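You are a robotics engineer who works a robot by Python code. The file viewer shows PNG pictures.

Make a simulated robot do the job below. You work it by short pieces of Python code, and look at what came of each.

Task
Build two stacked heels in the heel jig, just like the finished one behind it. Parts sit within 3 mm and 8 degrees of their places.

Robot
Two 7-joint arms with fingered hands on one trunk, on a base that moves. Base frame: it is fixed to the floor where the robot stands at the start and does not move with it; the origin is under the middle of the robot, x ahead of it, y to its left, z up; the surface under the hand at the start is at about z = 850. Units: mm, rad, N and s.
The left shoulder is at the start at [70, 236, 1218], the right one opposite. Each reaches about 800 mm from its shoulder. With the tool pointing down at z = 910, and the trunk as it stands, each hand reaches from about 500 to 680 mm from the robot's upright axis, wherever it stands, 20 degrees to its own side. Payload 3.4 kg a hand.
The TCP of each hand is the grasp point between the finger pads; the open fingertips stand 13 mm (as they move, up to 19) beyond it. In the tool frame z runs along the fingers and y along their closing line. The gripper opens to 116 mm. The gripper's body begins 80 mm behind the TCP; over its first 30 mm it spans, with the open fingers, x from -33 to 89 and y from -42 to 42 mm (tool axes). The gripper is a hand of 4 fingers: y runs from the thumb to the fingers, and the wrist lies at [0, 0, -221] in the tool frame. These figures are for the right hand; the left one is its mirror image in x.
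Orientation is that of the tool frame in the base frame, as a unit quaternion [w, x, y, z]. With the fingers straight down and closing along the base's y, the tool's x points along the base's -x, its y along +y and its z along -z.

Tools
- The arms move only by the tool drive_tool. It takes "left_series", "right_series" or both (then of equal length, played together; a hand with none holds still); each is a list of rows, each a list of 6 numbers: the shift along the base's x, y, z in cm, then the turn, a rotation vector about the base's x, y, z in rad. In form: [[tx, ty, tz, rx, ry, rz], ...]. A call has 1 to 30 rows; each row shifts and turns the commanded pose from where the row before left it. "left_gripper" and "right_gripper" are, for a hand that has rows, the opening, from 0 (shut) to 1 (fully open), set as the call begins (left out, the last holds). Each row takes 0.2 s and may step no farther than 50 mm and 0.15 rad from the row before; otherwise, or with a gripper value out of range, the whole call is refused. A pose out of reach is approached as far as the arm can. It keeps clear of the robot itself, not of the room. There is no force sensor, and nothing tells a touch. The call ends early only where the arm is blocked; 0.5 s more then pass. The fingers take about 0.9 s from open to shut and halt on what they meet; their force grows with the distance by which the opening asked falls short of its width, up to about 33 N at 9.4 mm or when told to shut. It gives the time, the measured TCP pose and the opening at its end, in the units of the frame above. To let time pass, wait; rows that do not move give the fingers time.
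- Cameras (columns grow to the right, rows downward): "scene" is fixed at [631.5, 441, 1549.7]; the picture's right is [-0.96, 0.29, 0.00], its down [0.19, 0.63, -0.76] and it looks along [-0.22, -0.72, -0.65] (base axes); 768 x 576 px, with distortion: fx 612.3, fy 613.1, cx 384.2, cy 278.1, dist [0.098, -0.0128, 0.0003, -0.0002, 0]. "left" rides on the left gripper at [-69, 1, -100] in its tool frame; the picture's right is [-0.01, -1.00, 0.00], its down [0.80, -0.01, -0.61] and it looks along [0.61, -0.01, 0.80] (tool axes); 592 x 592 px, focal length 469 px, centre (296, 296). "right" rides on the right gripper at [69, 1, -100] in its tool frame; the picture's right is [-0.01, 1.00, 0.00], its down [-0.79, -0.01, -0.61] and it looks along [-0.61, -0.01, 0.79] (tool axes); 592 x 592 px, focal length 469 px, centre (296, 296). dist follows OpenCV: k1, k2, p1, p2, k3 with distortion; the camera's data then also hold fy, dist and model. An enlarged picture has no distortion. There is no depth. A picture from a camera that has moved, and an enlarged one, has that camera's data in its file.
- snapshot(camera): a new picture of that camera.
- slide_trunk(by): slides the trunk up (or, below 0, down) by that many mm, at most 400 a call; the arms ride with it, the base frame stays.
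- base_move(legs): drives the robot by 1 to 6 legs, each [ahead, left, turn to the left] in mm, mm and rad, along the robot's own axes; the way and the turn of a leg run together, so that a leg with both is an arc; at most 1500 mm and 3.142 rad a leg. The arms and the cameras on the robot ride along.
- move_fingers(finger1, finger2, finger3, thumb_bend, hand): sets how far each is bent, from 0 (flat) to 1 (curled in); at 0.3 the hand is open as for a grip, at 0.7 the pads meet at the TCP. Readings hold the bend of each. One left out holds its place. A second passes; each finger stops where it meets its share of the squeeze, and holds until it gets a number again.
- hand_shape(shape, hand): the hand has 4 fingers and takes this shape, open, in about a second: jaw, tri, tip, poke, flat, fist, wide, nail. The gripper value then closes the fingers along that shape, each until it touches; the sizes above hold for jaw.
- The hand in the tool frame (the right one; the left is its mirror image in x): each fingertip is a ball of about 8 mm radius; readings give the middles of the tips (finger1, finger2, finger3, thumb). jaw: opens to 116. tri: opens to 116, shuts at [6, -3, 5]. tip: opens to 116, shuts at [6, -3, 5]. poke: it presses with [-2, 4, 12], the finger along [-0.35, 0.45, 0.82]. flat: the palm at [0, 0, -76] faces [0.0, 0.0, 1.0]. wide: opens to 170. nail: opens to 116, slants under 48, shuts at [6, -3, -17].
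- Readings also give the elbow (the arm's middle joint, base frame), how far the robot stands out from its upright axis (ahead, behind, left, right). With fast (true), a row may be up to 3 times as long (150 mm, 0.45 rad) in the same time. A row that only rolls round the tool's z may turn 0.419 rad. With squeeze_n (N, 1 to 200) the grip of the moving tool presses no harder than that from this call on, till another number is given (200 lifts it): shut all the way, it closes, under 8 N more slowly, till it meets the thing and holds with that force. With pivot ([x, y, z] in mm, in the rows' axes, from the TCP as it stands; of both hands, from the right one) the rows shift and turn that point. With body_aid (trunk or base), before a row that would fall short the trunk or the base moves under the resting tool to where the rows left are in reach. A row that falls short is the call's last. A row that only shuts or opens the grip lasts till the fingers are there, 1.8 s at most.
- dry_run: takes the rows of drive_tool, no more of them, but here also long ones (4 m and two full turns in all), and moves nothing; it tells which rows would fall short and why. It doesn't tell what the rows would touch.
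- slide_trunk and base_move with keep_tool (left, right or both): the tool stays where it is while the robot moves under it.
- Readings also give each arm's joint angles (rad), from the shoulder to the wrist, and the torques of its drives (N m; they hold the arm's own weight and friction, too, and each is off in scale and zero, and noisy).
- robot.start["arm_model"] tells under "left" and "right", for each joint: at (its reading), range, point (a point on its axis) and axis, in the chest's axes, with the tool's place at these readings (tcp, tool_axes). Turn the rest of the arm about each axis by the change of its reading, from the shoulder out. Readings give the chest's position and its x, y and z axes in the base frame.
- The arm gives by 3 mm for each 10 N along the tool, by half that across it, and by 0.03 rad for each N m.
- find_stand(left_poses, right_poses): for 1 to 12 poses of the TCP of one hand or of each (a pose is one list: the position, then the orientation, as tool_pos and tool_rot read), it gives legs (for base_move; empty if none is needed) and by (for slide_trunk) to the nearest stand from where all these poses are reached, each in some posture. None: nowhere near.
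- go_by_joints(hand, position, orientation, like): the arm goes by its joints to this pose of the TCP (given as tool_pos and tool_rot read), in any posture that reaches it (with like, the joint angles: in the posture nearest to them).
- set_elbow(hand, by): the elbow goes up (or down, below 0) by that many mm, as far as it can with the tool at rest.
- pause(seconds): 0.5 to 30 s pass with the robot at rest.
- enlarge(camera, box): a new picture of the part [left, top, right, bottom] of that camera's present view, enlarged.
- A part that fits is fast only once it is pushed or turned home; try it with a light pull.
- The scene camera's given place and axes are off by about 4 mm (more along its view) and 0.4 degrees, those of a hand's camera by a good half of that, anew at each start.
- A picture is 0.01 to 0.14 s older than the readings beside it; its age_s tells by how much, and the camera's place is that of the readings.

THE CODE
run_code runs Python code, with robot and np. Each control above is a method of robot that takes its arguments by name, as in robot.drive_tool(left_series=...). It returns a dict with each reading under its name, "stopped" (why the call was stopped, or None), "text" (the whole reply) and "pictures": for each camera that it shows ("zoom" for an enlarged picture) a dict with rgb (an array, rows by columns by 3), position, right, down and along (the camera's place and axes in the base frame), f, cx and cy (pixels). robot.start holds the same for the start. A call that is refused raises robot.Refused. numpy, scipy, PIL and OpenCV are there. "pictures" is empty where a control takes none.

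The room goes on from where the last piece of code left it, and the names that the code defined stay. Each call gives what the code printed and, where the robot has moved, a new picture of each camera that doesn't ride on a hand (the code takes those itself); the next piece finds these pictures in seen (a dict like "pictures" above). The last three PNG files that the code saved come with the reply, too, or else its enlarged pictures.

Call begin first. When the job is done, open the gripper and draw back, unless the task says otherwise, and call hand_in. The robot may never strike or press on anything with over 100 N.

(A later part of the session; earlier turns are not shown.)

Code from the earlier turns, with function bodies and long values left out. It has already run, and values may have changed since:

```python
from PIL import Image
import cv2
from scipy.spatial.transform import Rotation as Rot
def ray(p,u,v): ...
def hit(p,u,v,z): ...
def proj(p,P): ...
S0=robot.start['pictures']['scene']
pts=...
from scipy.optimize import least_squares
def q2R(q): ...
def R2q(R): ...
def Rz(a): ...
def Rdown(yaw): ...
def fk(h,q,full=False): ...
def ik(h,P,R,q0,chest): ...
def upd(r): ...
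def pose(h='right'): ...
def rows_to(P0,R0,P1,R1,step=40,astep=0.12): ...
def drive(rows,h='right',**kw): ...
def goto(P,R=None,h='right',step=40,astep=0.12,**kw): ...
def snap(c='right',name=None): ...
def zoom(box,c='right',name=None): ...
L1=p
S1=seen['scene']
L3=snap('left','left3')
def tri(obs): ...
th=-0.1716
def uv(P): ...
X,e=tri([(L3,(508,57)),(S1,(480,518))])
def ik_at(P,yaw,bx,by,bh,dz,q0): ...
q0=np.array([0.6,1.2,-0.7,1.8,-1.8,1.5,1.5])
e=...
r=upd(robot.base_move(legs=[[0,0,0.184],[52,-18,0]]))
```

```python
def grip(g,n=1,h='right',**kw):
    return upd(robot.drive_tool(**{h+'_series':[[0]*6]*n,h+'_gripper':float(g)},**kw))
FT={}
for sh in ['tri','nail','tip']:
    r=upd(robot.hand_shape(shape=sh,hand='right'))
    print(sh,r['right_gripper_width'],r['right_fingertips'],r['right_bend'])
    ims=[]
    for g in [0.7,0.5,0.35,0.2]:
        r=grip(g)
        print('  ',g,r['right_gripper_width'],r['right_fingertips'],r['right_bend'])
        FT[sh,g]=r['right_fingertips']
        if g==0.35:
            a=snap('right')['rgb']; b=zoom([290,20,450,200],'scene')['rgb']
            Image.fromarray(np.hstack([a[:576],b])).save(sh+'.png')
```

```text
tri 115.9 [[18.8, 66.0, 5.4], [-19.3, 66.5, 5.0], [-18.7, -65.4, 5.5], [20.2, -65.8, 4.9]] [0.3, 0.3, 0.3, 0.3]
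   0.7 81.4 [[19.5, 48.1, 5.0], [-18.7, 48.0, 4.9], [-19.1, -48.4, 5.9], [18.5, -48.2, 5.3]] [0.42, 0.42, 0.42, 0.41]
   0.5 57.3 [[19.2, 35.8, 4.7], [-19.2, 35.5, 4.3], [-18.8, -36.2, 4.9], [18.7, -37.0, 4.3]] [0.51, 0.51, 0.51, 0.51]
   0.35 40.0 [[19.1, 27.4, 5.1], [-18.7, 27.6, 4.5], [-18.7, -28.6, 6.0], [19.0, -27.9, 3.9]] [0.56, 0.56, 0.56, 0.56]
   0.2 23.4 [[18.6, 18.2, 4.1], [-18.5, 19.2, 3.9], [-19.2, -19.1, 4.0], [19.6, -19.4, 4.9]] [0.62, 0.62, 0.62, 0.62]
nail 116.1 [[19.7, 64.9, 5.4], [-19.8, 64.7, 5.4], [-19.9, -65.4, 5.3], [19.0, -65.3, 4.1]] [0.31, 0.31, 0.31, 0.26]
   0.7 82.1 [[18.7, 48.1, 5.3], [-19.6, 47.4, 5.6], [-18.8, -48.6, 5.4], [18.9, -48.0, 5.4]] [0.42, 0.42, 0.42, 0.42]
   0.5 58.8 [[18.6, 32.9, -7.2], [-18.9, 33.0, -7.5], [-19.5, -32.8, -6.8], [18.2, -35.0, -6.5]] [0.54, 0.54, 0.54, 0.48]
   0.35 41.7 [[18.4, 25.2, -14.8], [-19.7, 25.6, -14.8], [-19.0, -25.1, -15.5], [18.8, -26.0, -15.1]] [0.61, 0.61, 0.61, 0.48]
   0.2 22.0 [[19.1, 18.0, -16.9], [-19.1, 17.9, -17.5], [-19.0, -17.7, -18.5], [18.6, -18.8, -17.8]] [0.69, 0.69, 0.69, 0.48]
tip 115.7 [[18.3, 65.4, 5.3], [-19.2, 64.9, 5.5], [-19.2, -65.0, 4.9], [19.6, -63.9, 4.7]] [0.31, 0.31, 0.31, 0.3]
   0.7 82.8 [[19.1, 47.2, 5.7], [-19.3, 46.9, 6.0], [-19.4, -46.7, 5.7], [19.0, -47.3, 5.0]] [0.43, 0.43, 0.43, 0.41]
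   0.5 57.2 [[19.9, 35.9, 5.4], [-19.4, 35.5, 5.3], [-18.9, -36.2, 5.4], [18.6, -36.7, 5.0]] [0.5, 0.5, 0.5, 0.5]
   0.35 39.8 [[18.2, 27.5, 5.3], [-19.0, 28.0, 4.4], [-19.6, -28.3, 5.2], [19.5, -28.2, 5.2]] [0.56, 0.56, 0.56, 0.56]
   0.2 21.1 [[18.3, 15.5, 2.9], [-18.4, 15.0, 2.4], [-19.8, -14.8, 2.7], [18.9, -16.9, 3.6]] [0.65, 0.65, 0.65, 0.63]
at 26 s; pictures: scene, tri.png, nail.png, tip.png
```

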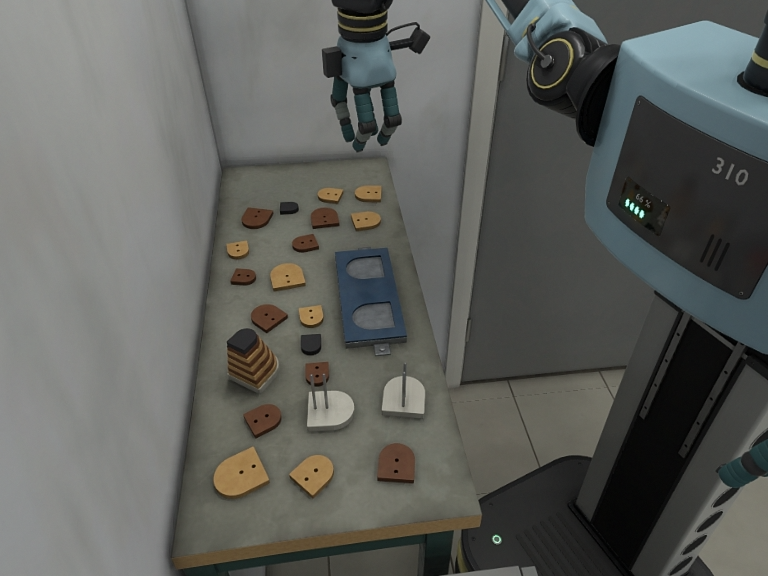

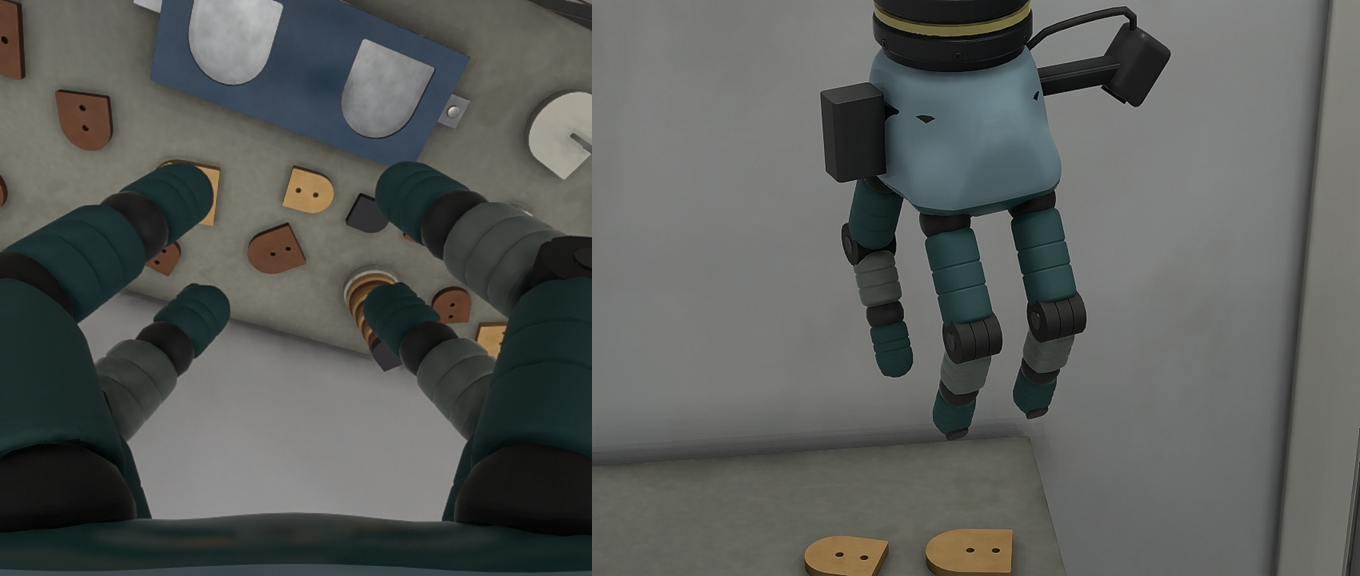

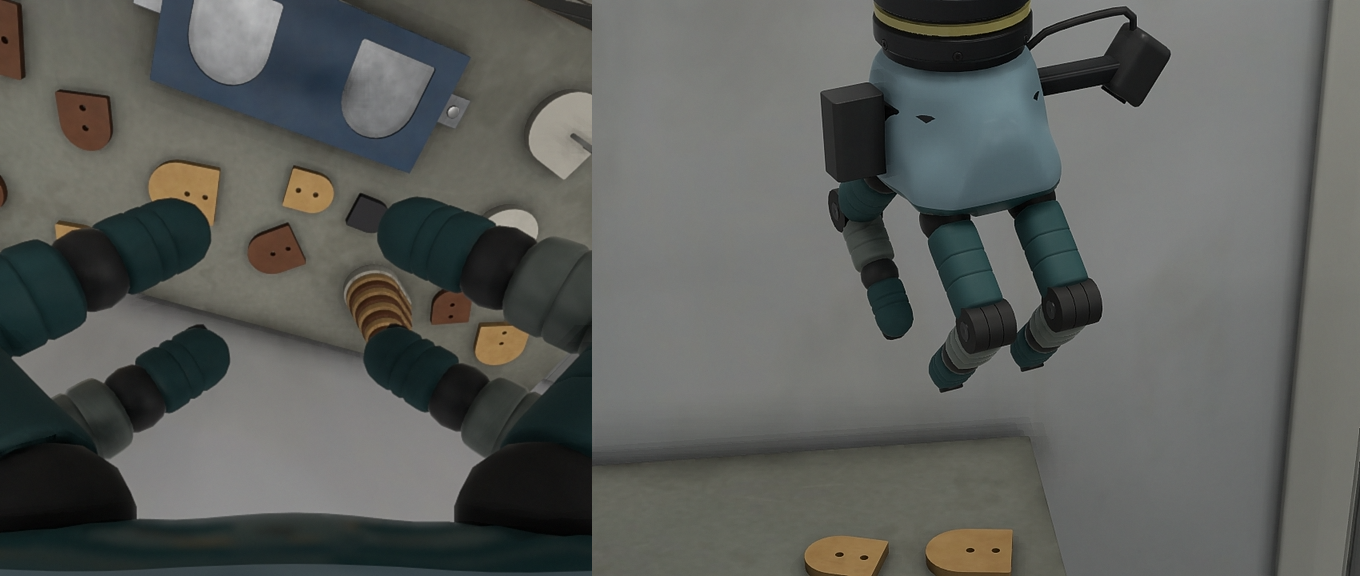

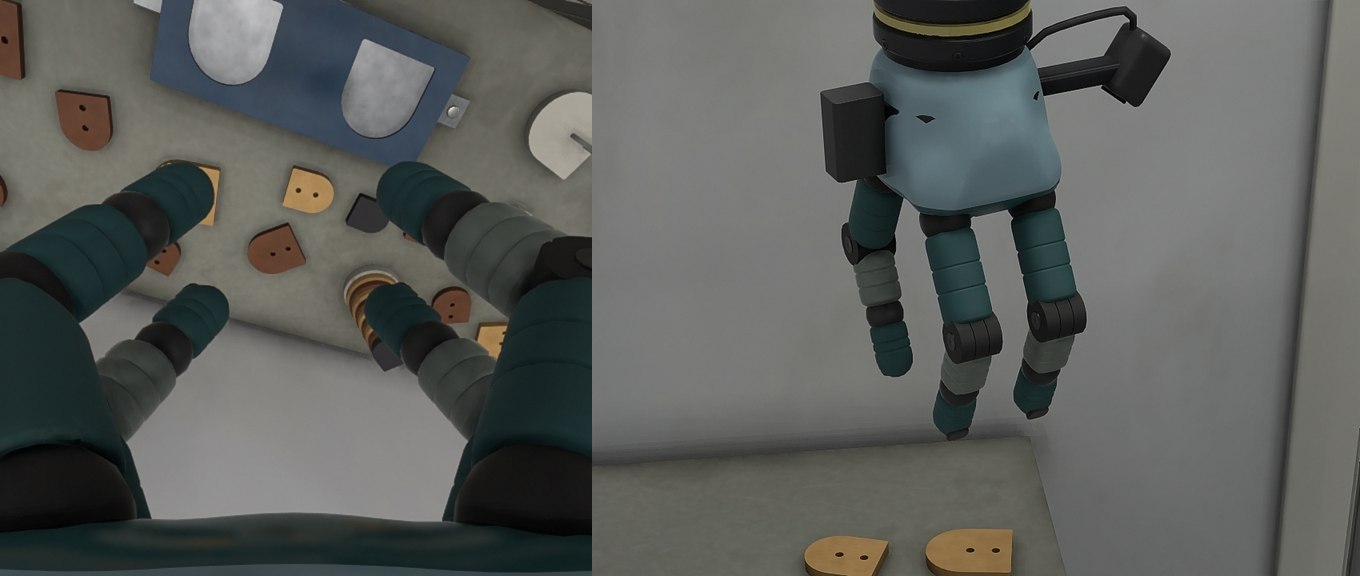

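```python
upd(robot.hand_shape(shape='jaw',hand='right'))
def T(u,v,z): return np.r_[Rz(th)[:2,:2]@[u,v],z]
rough={k:hit(S0,*v,858) for k,v in pts.items() if k[0]!='c'}
def zoom_at(p,P,half_mm,c='right',name=None):
    u,v=proj(p,P)[0]; d=(np.array(P)-p['position'])@p['along']; h=max(half_mm*p['f']/d,50)
    return zoom([u-h,v-h,u+h,v+h],c,name)
SV=[]
for (u,v) in [(470,-200),(470,-340),(470,-470),(580,-470),(580,-340),(580,-200),(580,-60),(580,60),(470,60),(470,-60)]:
    r=goto(T(u,v,1060),Rdown(th))
    if r['stopped'] or 'out of reach' in r['text']: print(r['text'])
    p=snap(); ent={'p':p,'z':{},'pose':pose(),'q':r['right_joint angles']}
    for k,P in rough.items():
        a,b=proj(p,P)[0]
        if 60<a<532 and 50<b<400 and (b<130 or 120<a<472):
            ent['z'][k]=zoom_at(p,P,55 if k not in('w1','w2','sample') else 110)
    SV.append(ent); Pp,Rr=pose()
    print(u,v,Pp,(Rr.T@(p['position']-Pp)).round(1),ent['q'],list(ent['z']))
Image.fromarray(np.vstack([np.hstack([e['p']['rgb'][:450] for e in SV[i:i+3]]) for i in (0,3)])).save('a.png')
Image.fromarray(np.vstack([np.hstack([e['p']['rgb'][:450] for e in SV[i:i+2]]) for i in (6,8)])).save('b.png')
```

```text
470 -200 [ 429.2 -275.1 1060.5] [ 7.000e+01 -1.000e-01 -1.004e+02] [0.365, 1.95, -0.239, 2.363, -1.216, 1.426, 2.58] ['t6', 'b7', 't8', 'b9', 'k1', 'sample', 'p1', 'p2']
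Traceback (most recent call last):
  File "code11", line 16, in <module>
    ent['z'][k]=zoom_at(p,P,55 if k not in('w1','w2','sample') else 110)
                ~~~~~~~^^^^^^^^^^^^^^^^^^^^^^^^^^^^^^^^^^^^^^^^^^^^^^^^^
  File "code11", line 7, in zoom_at
    return zoom([u-h,v-h,u+h,v+h],c,name)
  File "code5", line 28, in zoom
    r=robot.enlarge(camera=c,box=[float(b) for b in box]); p=r['pictures']['zoom']
Refused: -30.63815860272608 is not a number from 0 to 592
at 29 s; pictures: scene, 067_zoom.png, 068_zoom.png, 069_zoom.png
```

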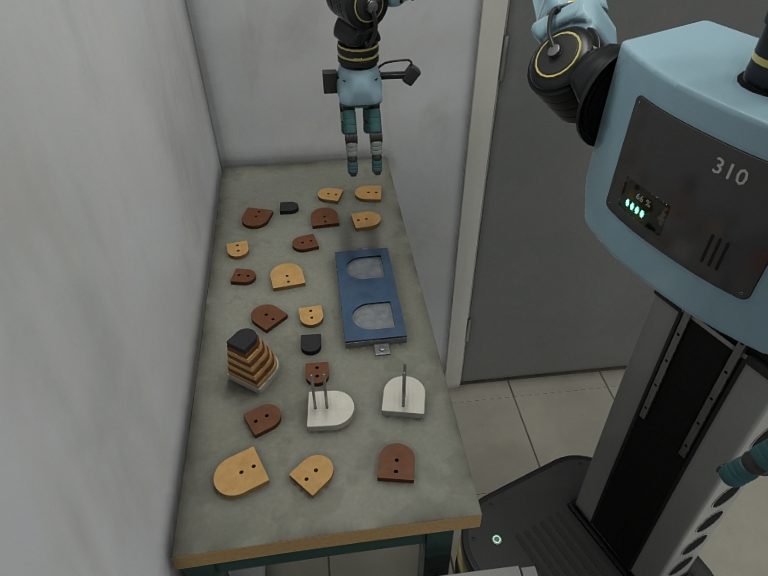

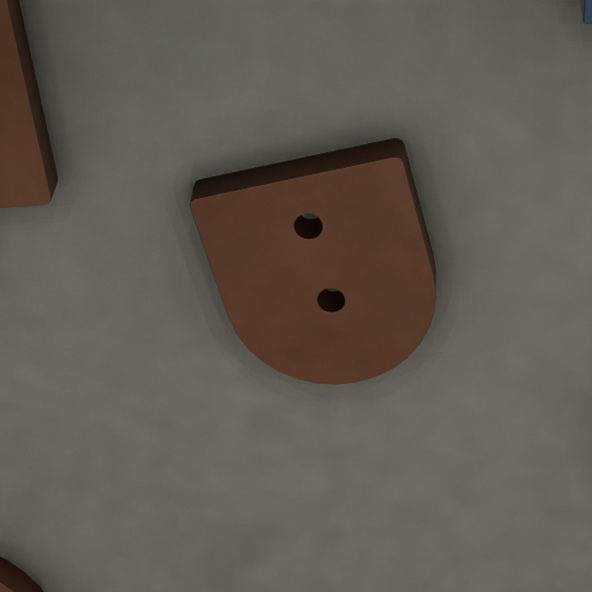

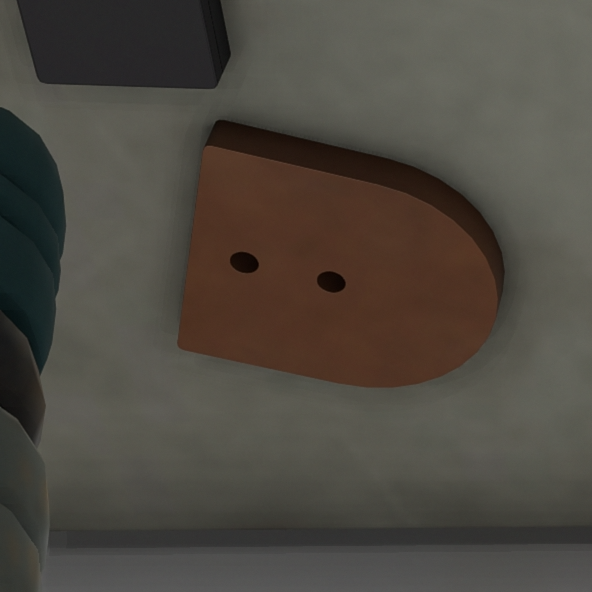

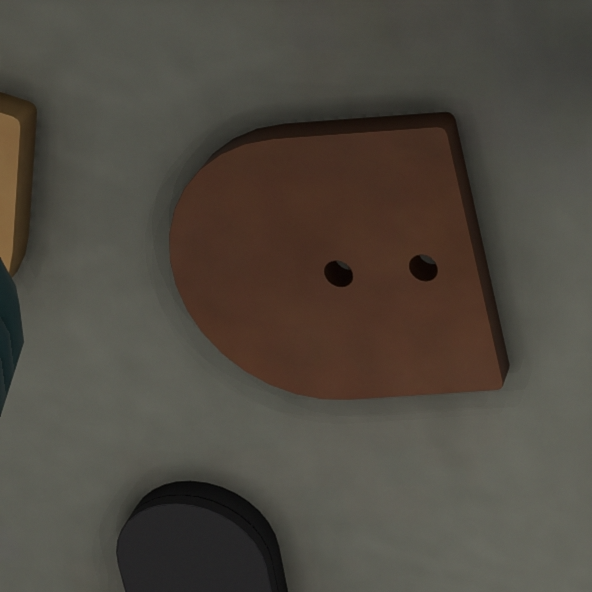

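```python
def zoom_at(p,P,half_mm,c='right',name=None):
    u,v=proj(p,P)[0]; d=(np.array(P)-p['position'])@p['along']; h=min(max(half_mm*p['f']/d,50),295)
    H,W=p['rgb'].shape[:2]
    u=np.clip(u,h,W-h); v=np.clip(v,h,H-h)
    return zoom([max(u-h,0),max(v-h,0),min(u+h,W),min(v+h,H)],c,name)
for (u,v) in [(470,-340),(470,-470),(580,-470),(580,-340),(580,-200),(580,-60),(580,60),(470,60),(470,-60)]:
    r=goto(T(u,v,1060),Rdown(th))
    if r['stopped'] or 'out of reach' in r['text']: print(r['text'])
    p=snap(); ent={'p':p,'z':{},'pose':pose(),'q':r['right_joint angles']}
    for k,P in rough.items():
        a,b=proj(p,P)[0]
        if 60<a<532 and 50<b<400 and (b<130 or 120<a<472):
            ent['z'][k]=zoom_at(p,P,55 if k not in('w1','w2','sample') else 110)
    SV.append(ent); Pp,Rr=pose()
    print(u,v,Pp,(Rr.T@(p['position']-Pp)).round(1),ent['q'],list(ent['z']))
Image.fromarray(np.vstack([np.hstack([e['p']['rgb'][:450] for e in SV[i:i+3]]) for i in (0,3)])).save('a.png')
Image.fromarray(np.vstack([np.hstack([e['p']['rgb'][:450] for e in SV[i:i+2]]) for i in (6,8)])).save('b.png')
```

```text
470 -340 [ 405.7 -414.4 1060.1] [  69.4   -1.2 -100.8] [0.74, 2.292, -0.852, 2.218, -1.138, 1.292, 1.984] ['t8', 'b9', 't10', 'b11', 'b12', 'b13', 't14', 'p2']
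470 -470 [ 383.1 -545.3 1059.7] [  68.9    0.6 -102.6] [0.81, 2.316, -1.087, 1.869, -1.133, 1.328, 1.552] ['t10', 'b11', 'b12', 'b13', 't14', 't15', 'k2']
580 -470 [ 490.4 -564.7 1059.6] [  69.9    0.7 -102.3] [0.597, 1.906, -0.717, 1.449, -1.286, 1.511, 1.59] ['t10', 'b11', 'b12', 'k2']
580 -340 [ 514.5 -432.7 1064.4] [ 70.3   0.6 -99.9] [0.515, 1.801, -0.473, 1.785, -1.368, 1.578, 2.04] ['t8', 'b9', 't10', 'b11', 'b12']
580 -200 [ 538.6 -296.  1058.6] [  70.3    0.6 -102.1] [0.833, 1.234, -0.513, 1.909, -1.679, 1.967, 2.456] ['t6', 'b7', 't8', 'b9', 'k1']
580 -60 [ 558.3 -158.8 1055.6] [ 6.930e+01  1.000e-01 -1.024e+02] [1.311, 0.915, -1.058, 1.813, -1.656, 1.902, 2.768] ['b4', 'b5', 't6', 'b7', 'k1', 'sample']
580 60 [ 581.9  -39.1 1060.5] [  70.1    1.3 -101. ] [1.47, 0.534, -1.248, 1.522, -1.676, 1.834, 2.892] ['t1', 't2', 'b4', 'b5']
470 60 [ 473.8  -22.7 1059.1] [  67.8    0.3 -101.6] [2.395, 0.438, -2.267, 1.948, -0.927, 1.127, 3.016] ['t1', 't2', 'b3', 'b4', 'b5', 'w1', 'sample']
470 -60 [ 452.5 -133.2 1060.5] [  69.9   -1.4 -101.3] [2.55, 0.883, -2.403, 2.234, -1.103, 1.255, 2.953] ['t1', 'b4', 'b5', 't6', 'b7', 'k1', 'w1', 'w2', 'sample', 'p1']
at 42 s; pictures: scene, a.png, b.png
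```

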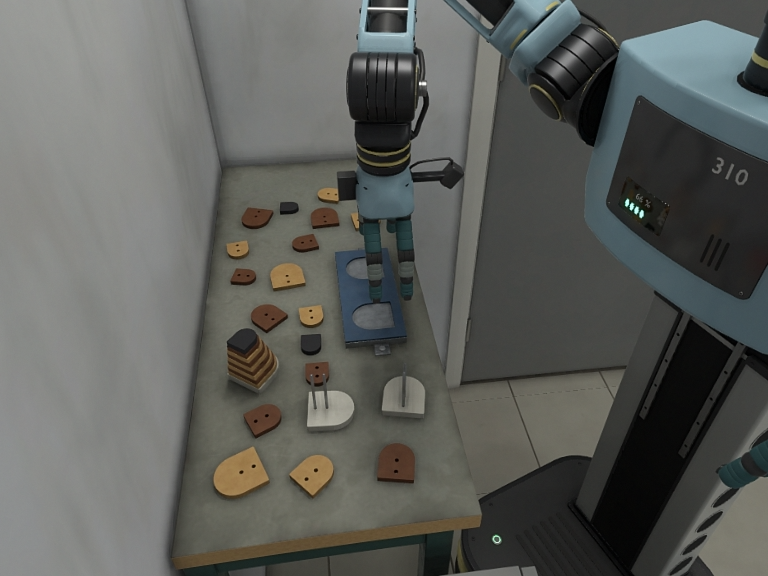

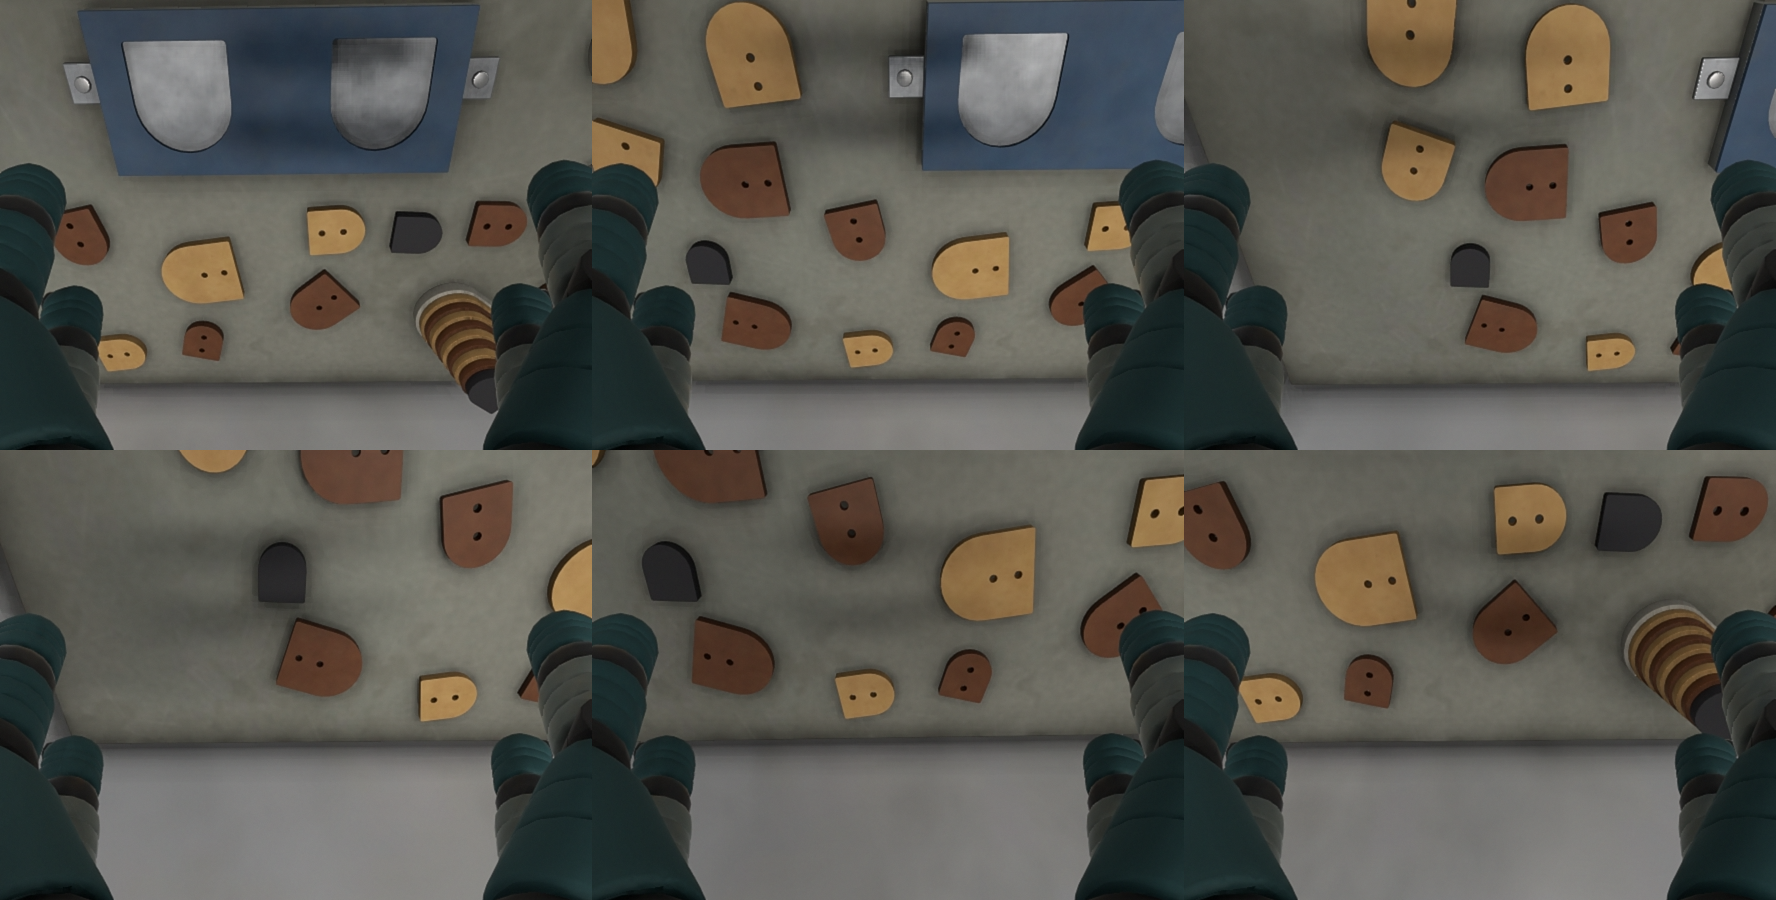

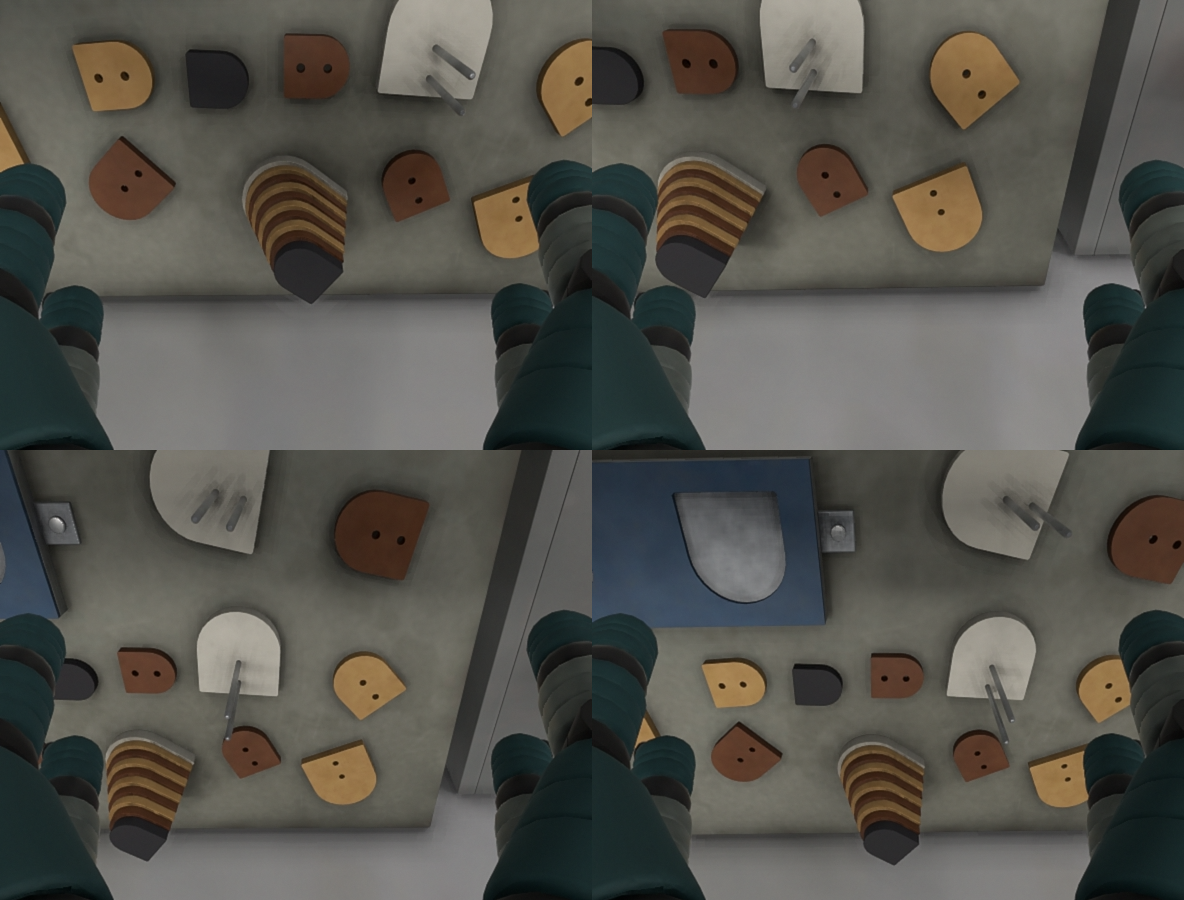

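```python
import pickle
pickle.dump(SV,open('SV.pkl','wb'))
def montage(ims,n,name,sc=1):
    ims=[cv2.resize(i,None,fx=sc,fy=sc,interpolation=cv2.INTER_AREA) if sc!=1 else i for i in ims]
    h=max(i.shape[0] for i in ims);w=max(i.shape[1] for i in ims)
    m=np.zeros((h*((len(ims)+n-1)//n),w*n,3),np.uint8)
    for j,i in enumerate(ims): m[(j//n)*h:(j//n)*h+i.shape[0],(j%n)*w:(j%n)*w+i.shape[1]]=i
    Image.fromarray(m).save(name+'.png')
montage([SV[8]['z']['w1']['rgb'],SV[9]['z']['w1']['rgb'],SV[6]['z']['sample']['rgb'],SV[0]['z']['k1']['rgb'],SV[9]['z']['k1']['rgb'],SV[0]['z']['p1']['rgb']],3,'a')
z1=zoom_at(seen['scene'],rough['w1']+[0,0,35],70,'scene','b')
```

```text
at 42 s; pictures: a.png, b.png
```

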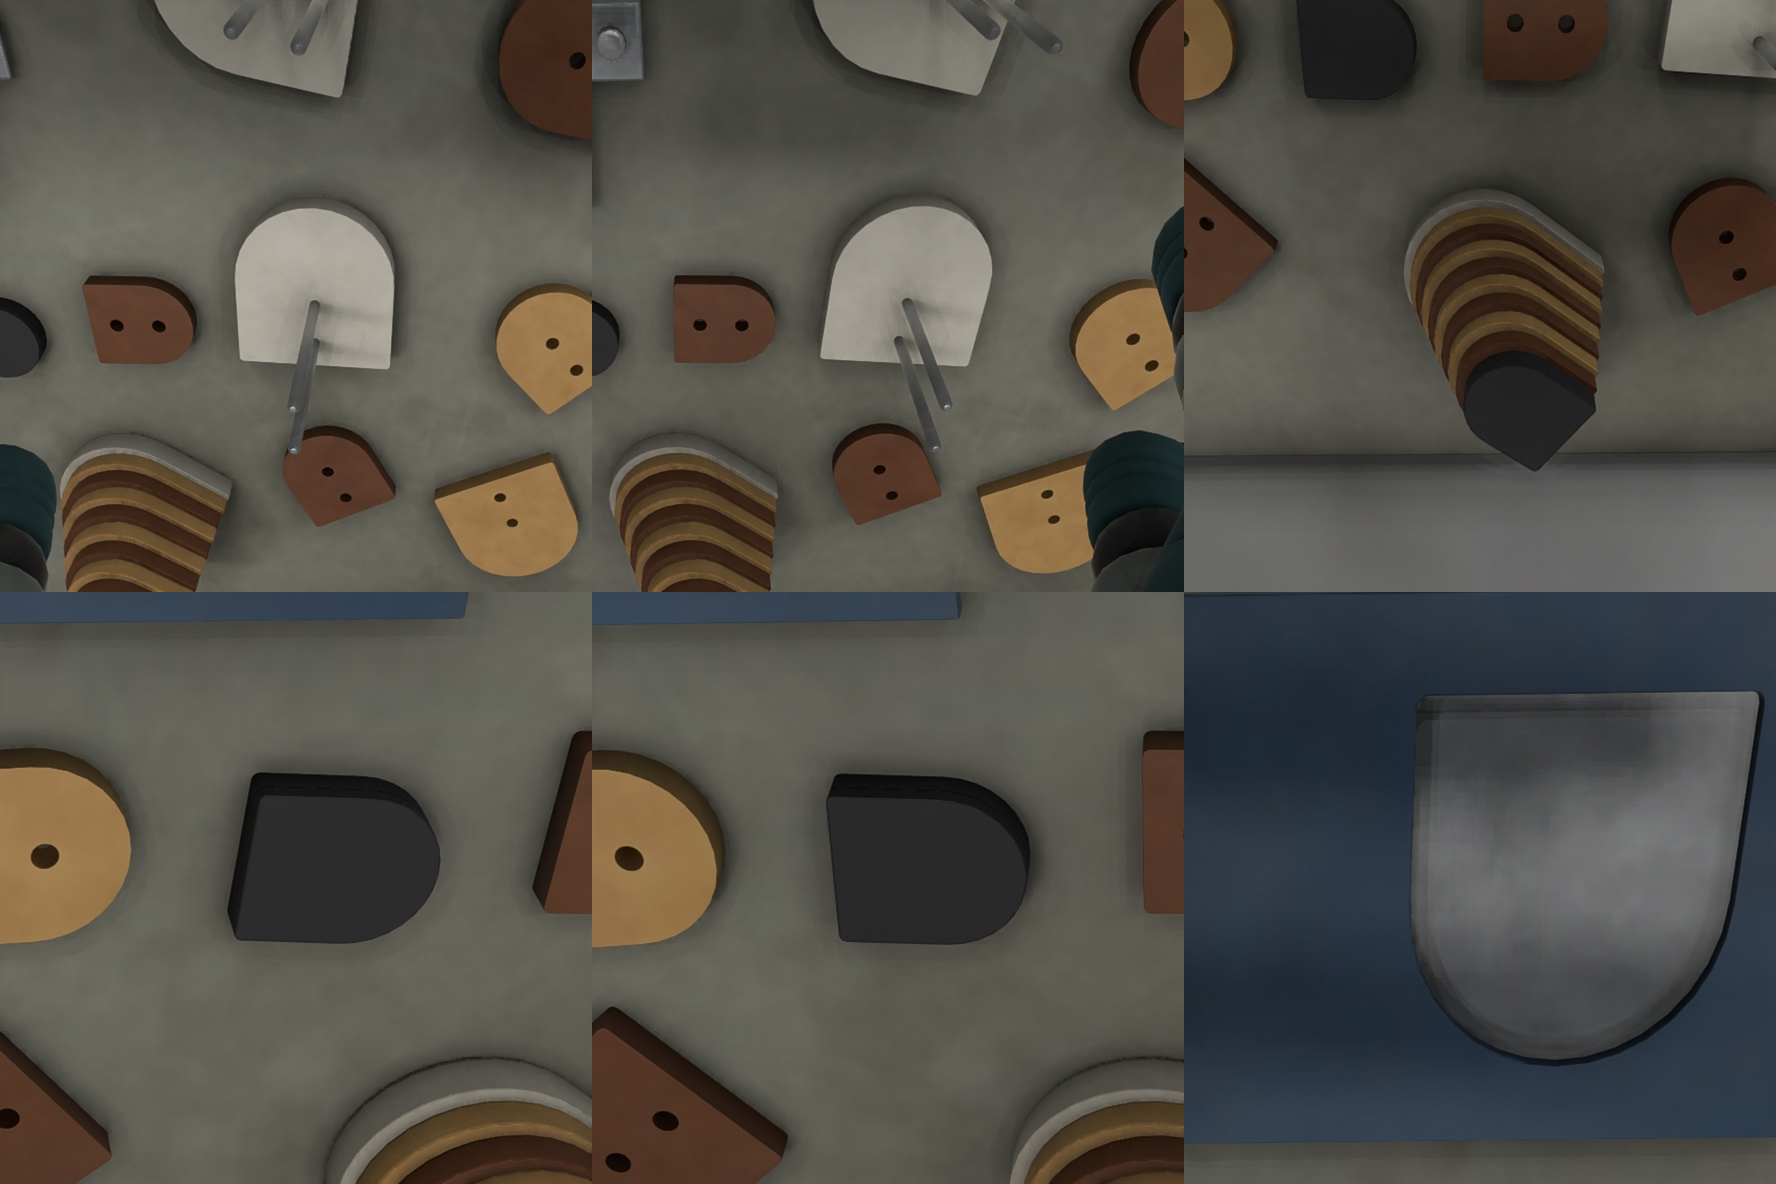

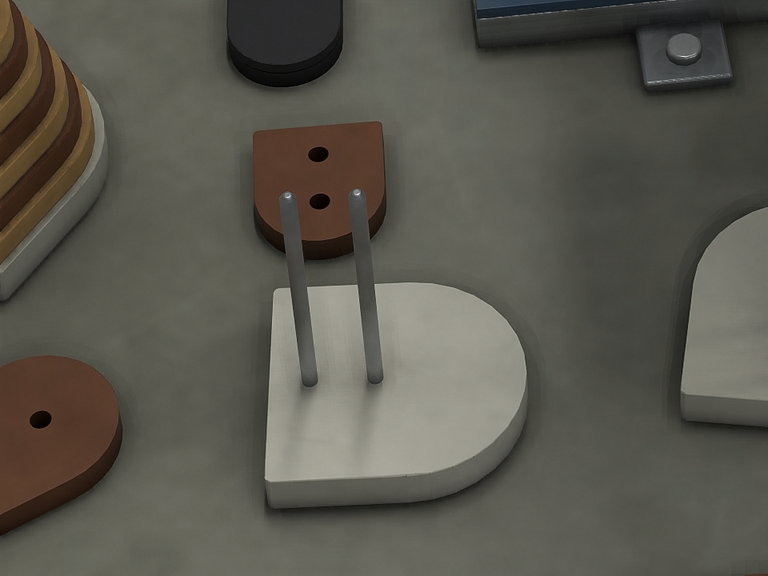

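```python
from scipy import ndimage as ndi
def topmask(img,seed,tol=0.28):
    im=cv2.GaussianBlur(img.astype(np.float32),(0,0),1.0)
    u,v=int(seed[0]),int(seed[1]); w=25
    c=np.median(im[max(v-w,0):v+w,max(u-w,0):u+w].reshape(-1,3),0)
    s=im.sum(2)+1e-3; ch=im/s[...,None]; cc=c/c.sum()
    m=(np.linalg.norm(ch-cc,axis=2)<0.5*np.linalg.norm(cc-1/3))&(s>c.sum()*(1-tol))&(s<c.sum()*1.6)
    m=ndi.binary_opening(m,iterations=1)
    lab,n=ndi.label(m); sub=lab[max(v-w,0):v+w,max(u-w,0):u+w]; ids=np.bincount(sub.ravel(),minlength=2); ids[0]=0
    return lab==ids.argmax()
def find_holes(p,Pseed,ztop):
    m=topmask(p['rgb'],proj(p,Pseed)[0]); f=ndi.binary_fill_holes(m); lab,n=ndi.label(f&~m); out=[]
    for i in range(1,n+1):
        b=(lab==i)
        if b.sum()<40: continue
        c=max(cv2.findContours(b.astype(np.uint8),cv2.RETR_EXTERNAL,cv2.CHAIN_APPROX_NONE)[0],key=len)[:,0].astype(float)
        W=np.array([hit(p,x,y,ztop) for x,y in c]); C=W.mean(0); rr=np.linalg.norm(W-C,axis=1)
        if 1.7<rr.mean()<3.4 and rr.std()<0.35:
            yy,xx=np.nonzero(b); out.append((np.array([xx.mean(),yy.mean()]),C,rr.mean()))
    yy,xx=np.nonzero(f); cen=hit(p,xx.mean(),yy.mean(),ztop)
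    return out,cen,f
lifts=[k for k in rough if k[0] in 'tb']
OBS=[]
for i,e in enumerate(SV):
    for k,z in e['z'].items():
        if k not in lifts: continue
        h,cen,f=find_holes(z,rough[k],858)
        if len(h)!=2: print('skip',i,k,len(h)); continue
        h.sort(key=lambda a:-np.linalg.norm(a[1]-cen))
        print(i,k,h[0][1][:2].round(1),h[1][1][:2].round(1),'d',np.linalg.norm(h[0][1]-h[1][1]).round(2),'r',round(h[0][2],2),round(h[1][2],2),'area',f.sum())
        OBS.append((i,k,z,h[0][0],h[1][0]))
```

```text
0 t6 [ 532.6 -275.2] [ 534.2 -259.4] d 15.89 r 2.52 2.53 area 35760
0 b7 [ 593.1 -274.2] [ 601.6 -287.6] d 15.85 r 2.54 2.56 area 47780
0 t8 [ 553.6 -355.3] [ 553.  -371.2] d 15.85 r 2.55 2.53 area 71059
0 b9 [ 630.6 -397.4] [ 616.2 -390.9] d 15.81 r 2.54 2.57 area 25474
1 t8 [ 554.7 -357.6] [ 554.1 -373.5] d 15.92 r 2.57 2.53 area 71492
1 b9 [ 632.  -399.8] [ 617.5 -393.3] d 15.87 r 2.55 2.56 area 25593
1 t10 [ 624.2 -483.3] [ 624.7 -467.4] d 15.95 r 2.54 2.53 area 29857
1 b11 [ 494.6 -457.6] [ 510.5 -456.8] d 15.9 r 2.53 2.53 area 41142
1 b12 [ 571.2 -577.7] [ 578.7 -563.7] d 15.9 r 2.54 2.56 area 58135
1 b13 [ 455.3 -509. ] [ 453.6 -524.7] d 15.88 r 2.51 2.55 area 72559
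1 t14 [ 394.5 -494.1] [ 378.7 -493.1] d 15.85 r 2.55 2.57 area 75659
2 t10 [ 627.1 -482.9] [ 627.6 -467. ] d 15.98 r 2.57 2.54 area 30062
2 b11 [ 496.6 -457.2] [ 512.5 -456.5] d 15.98 r 2.58 2.58 area 41400
2 b12 [ 573.9 -578.1] [ 581.3 -564. ] d 16.0 r 2.59 2.59 area 58568
2 b13 [ 457.2 -508.9] [ 455.4 -524.8] d 15.98 r 2.51 2.55 area 73180
2 t14 [ 396. -494.] [ 380.  -493.1] d 16.03 r 2.54 2.59 area 76498
2 t15 [ 415.7 -592.7] [ 429.6 -600.7] d 16.0 r 2.69 2.56 area 52374
3 t10 [ 625.2 -482.6] [ 625.7 -466.7] d 15.88 r 2.54 2.53 area 35297
3 b11 [ 495.7 -457.1] [ 511.6 -456.3] d 15.91 r 2.53 2.55 area 50726
3 b12 [ 572.4 -577.3] [ 579.8 -563.2] d 15.92 r 2.56 2.54 area 69419
4 t8 [ 555.7 -355.8] [ 555.2 -371.7] d 15.91 r 2.56 2.55 area 87559
4 b9 [ 633.3 -398.1] [ 618.7 -391.6] d 15.93 r 2.54 2.55 area 30705
4 t10 [ 625.4 -481.7] [ 625.9 -465.8] d 15.95 r 2.55 2.54 area 35564
4 b11 [ 495.6 -456. ] [ 511.5 -455.2] d 15.92 r 2.45 2.58 area 51936
4 b12 [ 572.4 -576.3] [ 579.9 -562.3] d 15.89 r 2.58 2.59 area 69850
5 t6 [ 534.6 -275.6] [ 536.2 -259.8] d 15.9 r 2.53 2.51 area 44182
5 b7 [ 595.3 -274.7] [ 603.7 -288.1] d 15.86 r 2.56 2.54 area 59204
5 t8 [ 555.5 -356.1] [ 555.  -371.9] d 15.9 r 2.57 2.54 area 86872
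5 b9 [ 632.8 -398.4] [ 618.3 -392. ] d 15.91 r 2.56 2.55 area 30559
6 b4 [646.9 -88.4] [631.6 -92.8] d 15.96 r 2.5 2.6 area 44034
6 b5 [ 552.5 -139.3] [ 549.4 -154.9] d 15.86 r 2.5 2.51 area 38707
6 t6 [ 533.6 -273.9] [ 535.2 -258.1] d 15.85 r 2.54 2.54 area 43893
6 b7 [ 594.1 -273. ] [ 602.6 -286.4] d 15.85 r 2.56 2.55 area 57307
7 t1 [658.4 -20.2] [673.9 -16.7] d 15.9 r 2.57 2.58 area 77770
7 t2 [599.1  17.3] [585.5   9. ] d 15.89 r 2.57 2.52 area 58908
7 b4 [646.8 -86.7] [631.5 -91. ] d 15.91 r 2.55 2.57 area 44551
7 b5 [ 552.3 -137.5] [ 549.2 -153. ] d 15.84 r 2.58 2.58 area 38844
8 t1 [659.3 -21.8] [674.8 -18.3] d 15.92 r 2.54 2.54 area 65084
8 t2 [599.8  15.8] [586.3   7.5] d 15.91 r 2.56 2.56 area 47476
8 b3 [491.3  39.1] [485.4  24.3] d 15.93 r 2.54 2.57 area 66432
8 b4 [647.6 -88.4] [632.2 -92.7] d 15.95 r 2.57 2.56 area 36384
8 b5 [ 552.7 -139.3] [ 549.6 -154.9] d 15.89 r 2.57 2.57 area 30723
9 t1 [658.1 -22.3] [673.7 -18.8] d 15.93 r 2.54 2.53 area 50156
9 b4 [646.6 -88.9] [631.2 -93.3] d 16.0 r 2.56 2.54 area 37148
9 b5 [ 551.8 -140. ] [ 548.7 -155.6] d 15.92 r 2.54 2.54 area 30837
9 t6 [ 533.  -275.1] [ 534.6 -259.3] d 15.89 r 2.54 2.55 area 35967
9 b7 [ 593.9 -274.2] [ 602.4 -287.6] d 15.9 r 2.55 2.56 area 48000
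at 42 s; pictures: none, as the robot has not moved
```

```python
def camR(p): 
    M=np.array([p['right'],p['down'],p['along']]).T; U,_,V=np.linalg.svd(M); return U@V
def withpose(p,C,R):
    q=dict(p); q['position']=np.array(C); q['right'],q['down'],q['along']=R[:,0],R[:,1],R[:,2]; return q
keys=sorted({o[1] for o in OBS}); nv=len(SV)
def unpack(x):
    dv=x[:6*nv].reshape(nv,6); H=x[6*nv:6*nv+3*len(keys)].reshape(-1,3); return dv,H,x[-4:]
def campose(i,dv): 
    p=SV[i]['p']; return p['position']+dv[i,:3], Rot.from_rotvec(dv[i,3:]).as_matrix()@camR(p)
def res(x):
    dv,H,(z0,sx,sy,sp)=unpack(x); out=[]
    for i,k,z,a,b in OBS:
        C,R=campose(i,dv); q=withpose(z,C,R); h=H[keys.index(k)]
        A=np.array([h[0],h[1],0.]); B=A+sp*np.array([np.cos(h[2]),np.sin(h[2]),0])
        for X in (A,B): X[2]=z0+sx*(X[0]-550)+sy*(X[1]+270)
        out+=list(((proj(q,[A,B])-[a,b])/0.4).ravel())
    out+=list((dv[:,:3]/0.8).ravel())+list((dv[:,3:]/0.003).ravel())
    return np.array(out)
H0=[]
for k in keys:
    o=[o for o in OBS if o[1]==k][0]; A=hit(o[2],*o[3],858);B=hit(o[2],*o[4],858); H0.append([A[0],A[1],np.arctan2(*(B-A)[1::-1])])
s=least_squares(res,np.r_[np.zeros(6*nv),np.ravel(H0),858,0,0,16],loss='soft_l1',x_scale='jac')
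dv,H,g=unpack(s.x); print(g,np.std(s.fun[:4*len(OBS)])*.4); print(np.c_[dv[:,:3].round(2),(dv[:,3:]*1000).round(1)])
ZT=g[0]
LF={}
for k,h in zip(keys,H):
    ms=[]
    for i,kk,z,a,b in OBS:
        if kk!=k: continue
        q=withpose(z,*campose(i,dv)); zt=g[0]+g[1]*(h[0]-550)+g[2]*(h[1]+270)
        f=ndi.binary_fill_holes(topmask(z['rgb'],proj(z,rough[k])[0]))
        c=max(cv2.findContours(f.astype(np.uint8),cv2.RETR_EXTERNAL,cv2.CHAIN_APPROX_NONE)[0],key=len)[:,0].astype(float)
        W=(np.array([hit(q,x,y,zt) for x,y in c])-[h[0],h[1],0])@Rz(h[2])
        ms.append([-W[:,0].min(),W[:,0].max()-W[:,0].min(),W[:,1].min(),W[:,1].max()])
    m=np.median(ms,0); LF[k]=dict(h=h.copy(),a=m[0],L=m[1],W=m[3]-m[2])
for k in sorted(LF,key=lambda k:-LF[k]['L']): print(k,{a:np.round(b,2) for a,b in LF[k].items()},uv(np.r_[LF[k]['h'][:2],0]),round(np.degrees(LF[k]['h'][2]-th)))
```

```text
[8.56349128e+02 1.43881624e-03 1.22192702e-03 1.59848121e+01] 0.06856337115643935
[[ 0.01  0.22  0.81 -0.7  -1.1   0.3 ]
 [ 0.14  1.21  0.13 -0.6   0.6   0.7 ]
 [-0.6  -0.05 -1.35  0.8   1.7   0.7 ]
 [-0.44 -0.3   0.09  0.    0.4  -0.1 ]
 [ 0.02 -0.23 -0.5  -1.2   0.9   0.5 ]
 [-0.37  0.06  0.12  0.4   0.2   2.3 ]
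 [ 0.2  -0.05  0.56 -0.9  -0.8   0.9 ]
 [ 0.54 -0.62  0.26 -2.2  -0.6   0.4 ]
 [-0.2   0.08 -0.25 -0.3   0.    1.7 ]
 [ 0.88  0.07 -0.28  1.2   0.1   0.4 ]]
t1 {'h': array([ 6.598e+02, -2.146e+01,  2.300e-01]), 'a': np.float64(10.03), 'L': np.float64(60.17), 'W': np.float64(54.95)} [653.8  91.5   0. ] 23
t8 {'h': array([ 555.8 , -356.13,   -1.6 ]), 'a': np.float64(10.1), 'L': np.float64(59.96), 'W': np.float64(55.15)} [ 608.4 -256.     0. ] -82
b13 {'h': array([ 456.24, -508.55,   -1.68]), 'a': np.float64(10.12), 'L': np.float64(56.98), 'W': np.float64(51.89)} [ 536.4 -423.2    0. ] -86
b12 {'h': array([ 572.9 , -577.72,    1.09]), 'a': np.float64(10.05), 'L': np.float64(56.96), 'W': np.float64(51.96)} [ 663.1 -471.4    0. ] 72
t14 {'h': array([ 394.94, -493.69,    3.08]), 'a': np.float64(10.11), 'L': np.float64(54.02), 'W': np.float64(49.07)} [ 473.4 -419.     0. ] 187
b7 {'h': array([ 595.5 , -274.22,   -1.  ]), 'a': np.float64(10.1), 'L': np.float64(50.9), 'W': np.float64(45.99)} [ 633.6 -168.5    0. ] -48
b3 {'h': array([491.31,  39.38,  -1.95]), 'a': np.float64(9.91), 'L': np.float64(50.88), 'W': np.float64(46.78)} [477.4 122.7   0. ] -102
t2 {'h': array([600.17,  16.2 ,  -2.59]), 'a': np.float64(10.17), 'L': np.float64(48.04), 'W': np.float64(43.11)} [588.6 118.5   0. ] -139
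t15 {'h': array([ 4.1484e+02, -5.9254e+02, -5.2000e-01]), 'a': np.float64(9.81), 'L': np.float64(47.96), 'W': np.float64(42.99)} [ 509.9 -513.     0. ] -20
b11 {'h': array([ 4.9563e+02, -4.5677e+02,  5.0000e-02]), 'a': np.float64(10.06), 'L': np.float64(44.89), 'W': np.float64(39.96)} [ 566.3 -365.4    0. ] 13
b4 {'h': array([648.32, -88.28,  -2.87]), 'a': np.float64(9.94), 'L': np.float64(44.85), 'W': np.float64(40.2)} [653.9  23.7   0. ] -154
t10 {'h': array([ 625.87, -482.5 ,    1.54]), 'a': np.float64(10.11), 'L': np.float64(42.05), 'W': np.float64(37.28)} [ 699.1 -368.5    0. ] 98
t6 {'h': array([ 534.49, -275.18,    1.47]), 'a': np.float64(10.15), 'L': np.float64(42.02), 'W': np.float64(37.08)} [ 573.6 -179.9    0. ] 94
b9 {'h': array([ 633.6 , -398.51,    2.72]), 'a': np.float64(9.93), 'L': np.float64(38.89), 'W': np.float64(33.97)} [ 692.3 -284.5    0. ] 166
b5 {'h': array([ 553.33, -139.54,   -1.77]), 'a': np.float64(12.92), 'L': np.float64(38.89), 'W': np.float64(34.4)} [569. -43.   0.] -91
at 42 s; pictures: none, as the robot has not moved
```

```python
h=LF['b5']['h']; LF['b5']['h']=np.array([h[0]+16*np.cos(h[2]),h[1]+16*np.sin(h[2]),h[2]+np.pi])
def Dout(L,W,ds=1.5,cr=2.5):
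    R=W/2; P=[];N=[]
    for y in np.arange(-R+cr,R-cr+.01,ds): P.append([0,y]);N.append([-1,0])
    for x in np.arange(cr,L-R,ds):
        P+= [[x,R],[x,-R]]; N+=[[0,1],[0,-1]]
    for a in np.linspace(-np.pi/2,np.pi/2,int(np.pi*R/ds)): P.append([L-R+R*np.cos(a),R*np.sin(a)]);N.append([np.cos(a),np.sin(a)])
    return np.array(P),np.array(N)
def Dpts(L,W,n=(22,10,40),cr=2.5):
    R=W/2; y=np.linspace(-R+cr,R-cr,n[0]); x=np.linspace(cr,L-R,n[1]); a=np.linspace(-np.pi/2,np.pi/2,n[2]+2)[1:-1]
    P=np.vstack([np.c_[0*y,y],np.c_[x,R+0*x],np.c_[x,-R+0*x],np.c_[L-R+R*np.cos(a),R*np.sin(a)]])
    N=np.vstack([np.tile([-1,0],(n[0],1)),np.tile([0,1],(n[1],1)),np.tile([0,-1],(n[1],1)),np.c_[np.cos(a),np.sin(a)]])
    return P,N
def circ(x,r,n=16):
    a=np.linspace(0,2*np.pi,n,endpoint=False); N=np.c_[np.cos(a),np.sin(a)]; return N*r+[x,0],N
def to3(P,N,z,O,R):
    return np.c_[P,np.full(len(P),z)]@R.T+O, np.c_[-N[:,1],N[:,0],np.zeros(len(P))]@R.T
def prep(p):
    if 'lg' not in p: p['lg']=cv2.GaussianBlur(np.log(p['rgb'].astype(np.float32)+12),(0,0),0.9)
    return p['lg']
def prepl(p):
    if 'ln' not in p: p['ln']=cv2.GaussianBlur(p['rgb'].astype(np.float32),(0,0),0.9)
    return p['ln']
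def search(p,X,Tn,rng,thr=1.2):
    im=prepl(p); a=proj(p,X); b=proj(p,X+0.3*Tn); t=b-a; t/=np.linalg.norm(t,axis=1)[:,None]+1e-9; n=np.c_[-t[:,1],t[:,0]]
    s=np.arange(-rng-1,rng+1.01,0.5); prof=0
    for o in (-2,-1,0,1,2):
        G=a[:,None]+s[None,:,None]*n[:,None]+o*t[:,None]
        prof=prof+cv2.remap(im,G[...,0].astype(np.float32),G[...,1].astype(np.float32),cv2.INTER_LINEAR,borderMode=cv2.BORDER_REPLICATE)/5
    g=np.linalg.norm(prof[:,2:]-prof[:,:-2],axis=2); s=s[1:-1]
    j=np.clip((g*np.exp(-0.5*(s/(1.2*rng))**2)).argmax(1),1,len(s)-2); i=np.arange(len(a))
    g0,g1,g2=g[i,j-1],g[i,j],g[i,j+1]; den=g0-2*g1+g2
    off=s[j]+0.5*np.clip(0.5*(g0-g2)/np.where(den<-1e-6,den,-1e-6),-1,1)
    H,W=im.shape[:2]
    ok=(g1>thr)&(g1>=g0)&(g1>=g2)&(a[:,0]>4)&(a[:,0]<W-5)&(a[:,1]>4)&(a[:,1]<H-5)
    return a+off[:,None]*n,n,ok
def efit(model,x0,views,rngs=(12,8,5,3,3),prior=None,thr=1.2,fs=0.6):
    """model(x,vi)->(cam,X,T,valid)"""
    x=np.array(x0,float)
    for rng in rngs:
        M=[]
        for vi in range(views):
            p,X,Tn,val=model(x,vi); e,n,ok=search(p,X,Tn,rng,thr); M.append((e,n,ok&val,val))
        def f(x):
            out=[]
            for vi,(e,n,ok,_) in enumerate(M):
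                p,X,_,_=model(x,vi); out.append(((proj(p,X[ok])-e[ok])*n[ok]).sum(1))
            if prior: out.append(prior(x))
            return np.concatenate(out)
        s=least_squares(f,x,loss='cauchy',f_scale=max(fs,rng/6),x_scale='jac',max_nfev=25); x=s.x
    n=sum(m[2].sum() for m in M); r=s.fun[:n]
    return x,dict(inl=int((abs(r)<1.2).sum()),n=int(sum(m[3].sum() for m in M)),rms=round(float(np.sqrt(np.mean(r[abs(r)<1.2]**2))),2) if (abs(r)<1.2).any() else 9)
def draw(p,X,col=(0,255,0),im=None,r=1):
    im=p['rgb'].copy() if im is None else im
    for u,v in proj(p,X):
        if abs(u)<5000 and abs(v)<5000: cv2.circle(im,(int(round(u*16)),int(round(v*16))),int(r*16),col,-1,cv2.LINE_AA,4)
    return im
def prism(p,O,R,L,W,t,holes=True,bottom=True):
    P,N=Dpts(L,W); X,Tn=to3(P,N,0,O,R); val=np.ones(len(X),bool)
    if holes:
        for hx in (10,26):
            a,b=to3(*circ(hx,2.5),0,O,R); X=np.vstack([X,a]);Tn=np.vstack([Tn,b]);val=np.r_[val,np.ones(len(a),bool)]
    if bottom:
        a,b=to3(P,N,-t,O,R); d=p['position']-a; d/=np.linalg.norm(d,axis=1)[:,None]
        v=((np.c_[N,0*N[:,0]]@R.T)*d).sum(1)>0.2
        X=np.vstack([X,a]);Tn=np.vstack([Tn,b]);val=np.r_[val,v]
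    return X,Tn,val
for i,e in enumerate(SV):
    C,R=campose(i,dv); e['pb']=withpose(e['p'],C,R); e['zb']={k:withpose(z,C,R) for k,z in e['z'].items()}
def ztop(x,y): return g[0]+g[1]*(x-550)+g[2]*(y+270)
ims=[]
for k in ['t8','b12','t6','b9','b4']:
    V=[SV[o[0]]['zb'][k] for o in OBS if o[1]==k]; h=LF[k]['h']
    def model(x,vi): return (V[vi],)+prism(V[vi],x[:3],Rz(x[3]),x[4],x[5],x[6])
    x,info=efit(model,[h[0]-10*np.cos(h[2]),h[1]-10*np.sin(h[2]),ztop(*h[:2]),h[2],LF[k]['L'],LF[k]['W'],7.5],len(V),rngs=(5,3,3))
    print(k,x.round(2),info); _,X,_,v=model(x,0); ims.append(draw(V[0],X[v]))
montage(ims[:3],3,'a')
```

```text
t8 [ 556.16 -346.19  856.17   -1.6    59.72   54.84    7.76] {'inl': 511, 'n': 537, 'rms': 0.33}
b12 [ 568.25 -586.54  856.02    1.09   56.76   51.85    7.68] {'inl': 507, 'n': 545, 'rms': 0.31}
t6 [ 533.49 -285.1   856.27    1.47   41.79   36.84    7.77] {'inl': 499, 'n': 531, 'rms': 0.32}
b9 [ 642.69 -402.58  856.33    2.72   38.82   33.85    7.68] {'inl': 570, 'n': 591, 'rms': 0.28}
b4 [657.94 -85.6  856.65  -2.87  44.8   39.83   7.7 ] {'inl': 525, 'n': 579, 'rms': 0.32}
at 42 s; pictures: a.png
```

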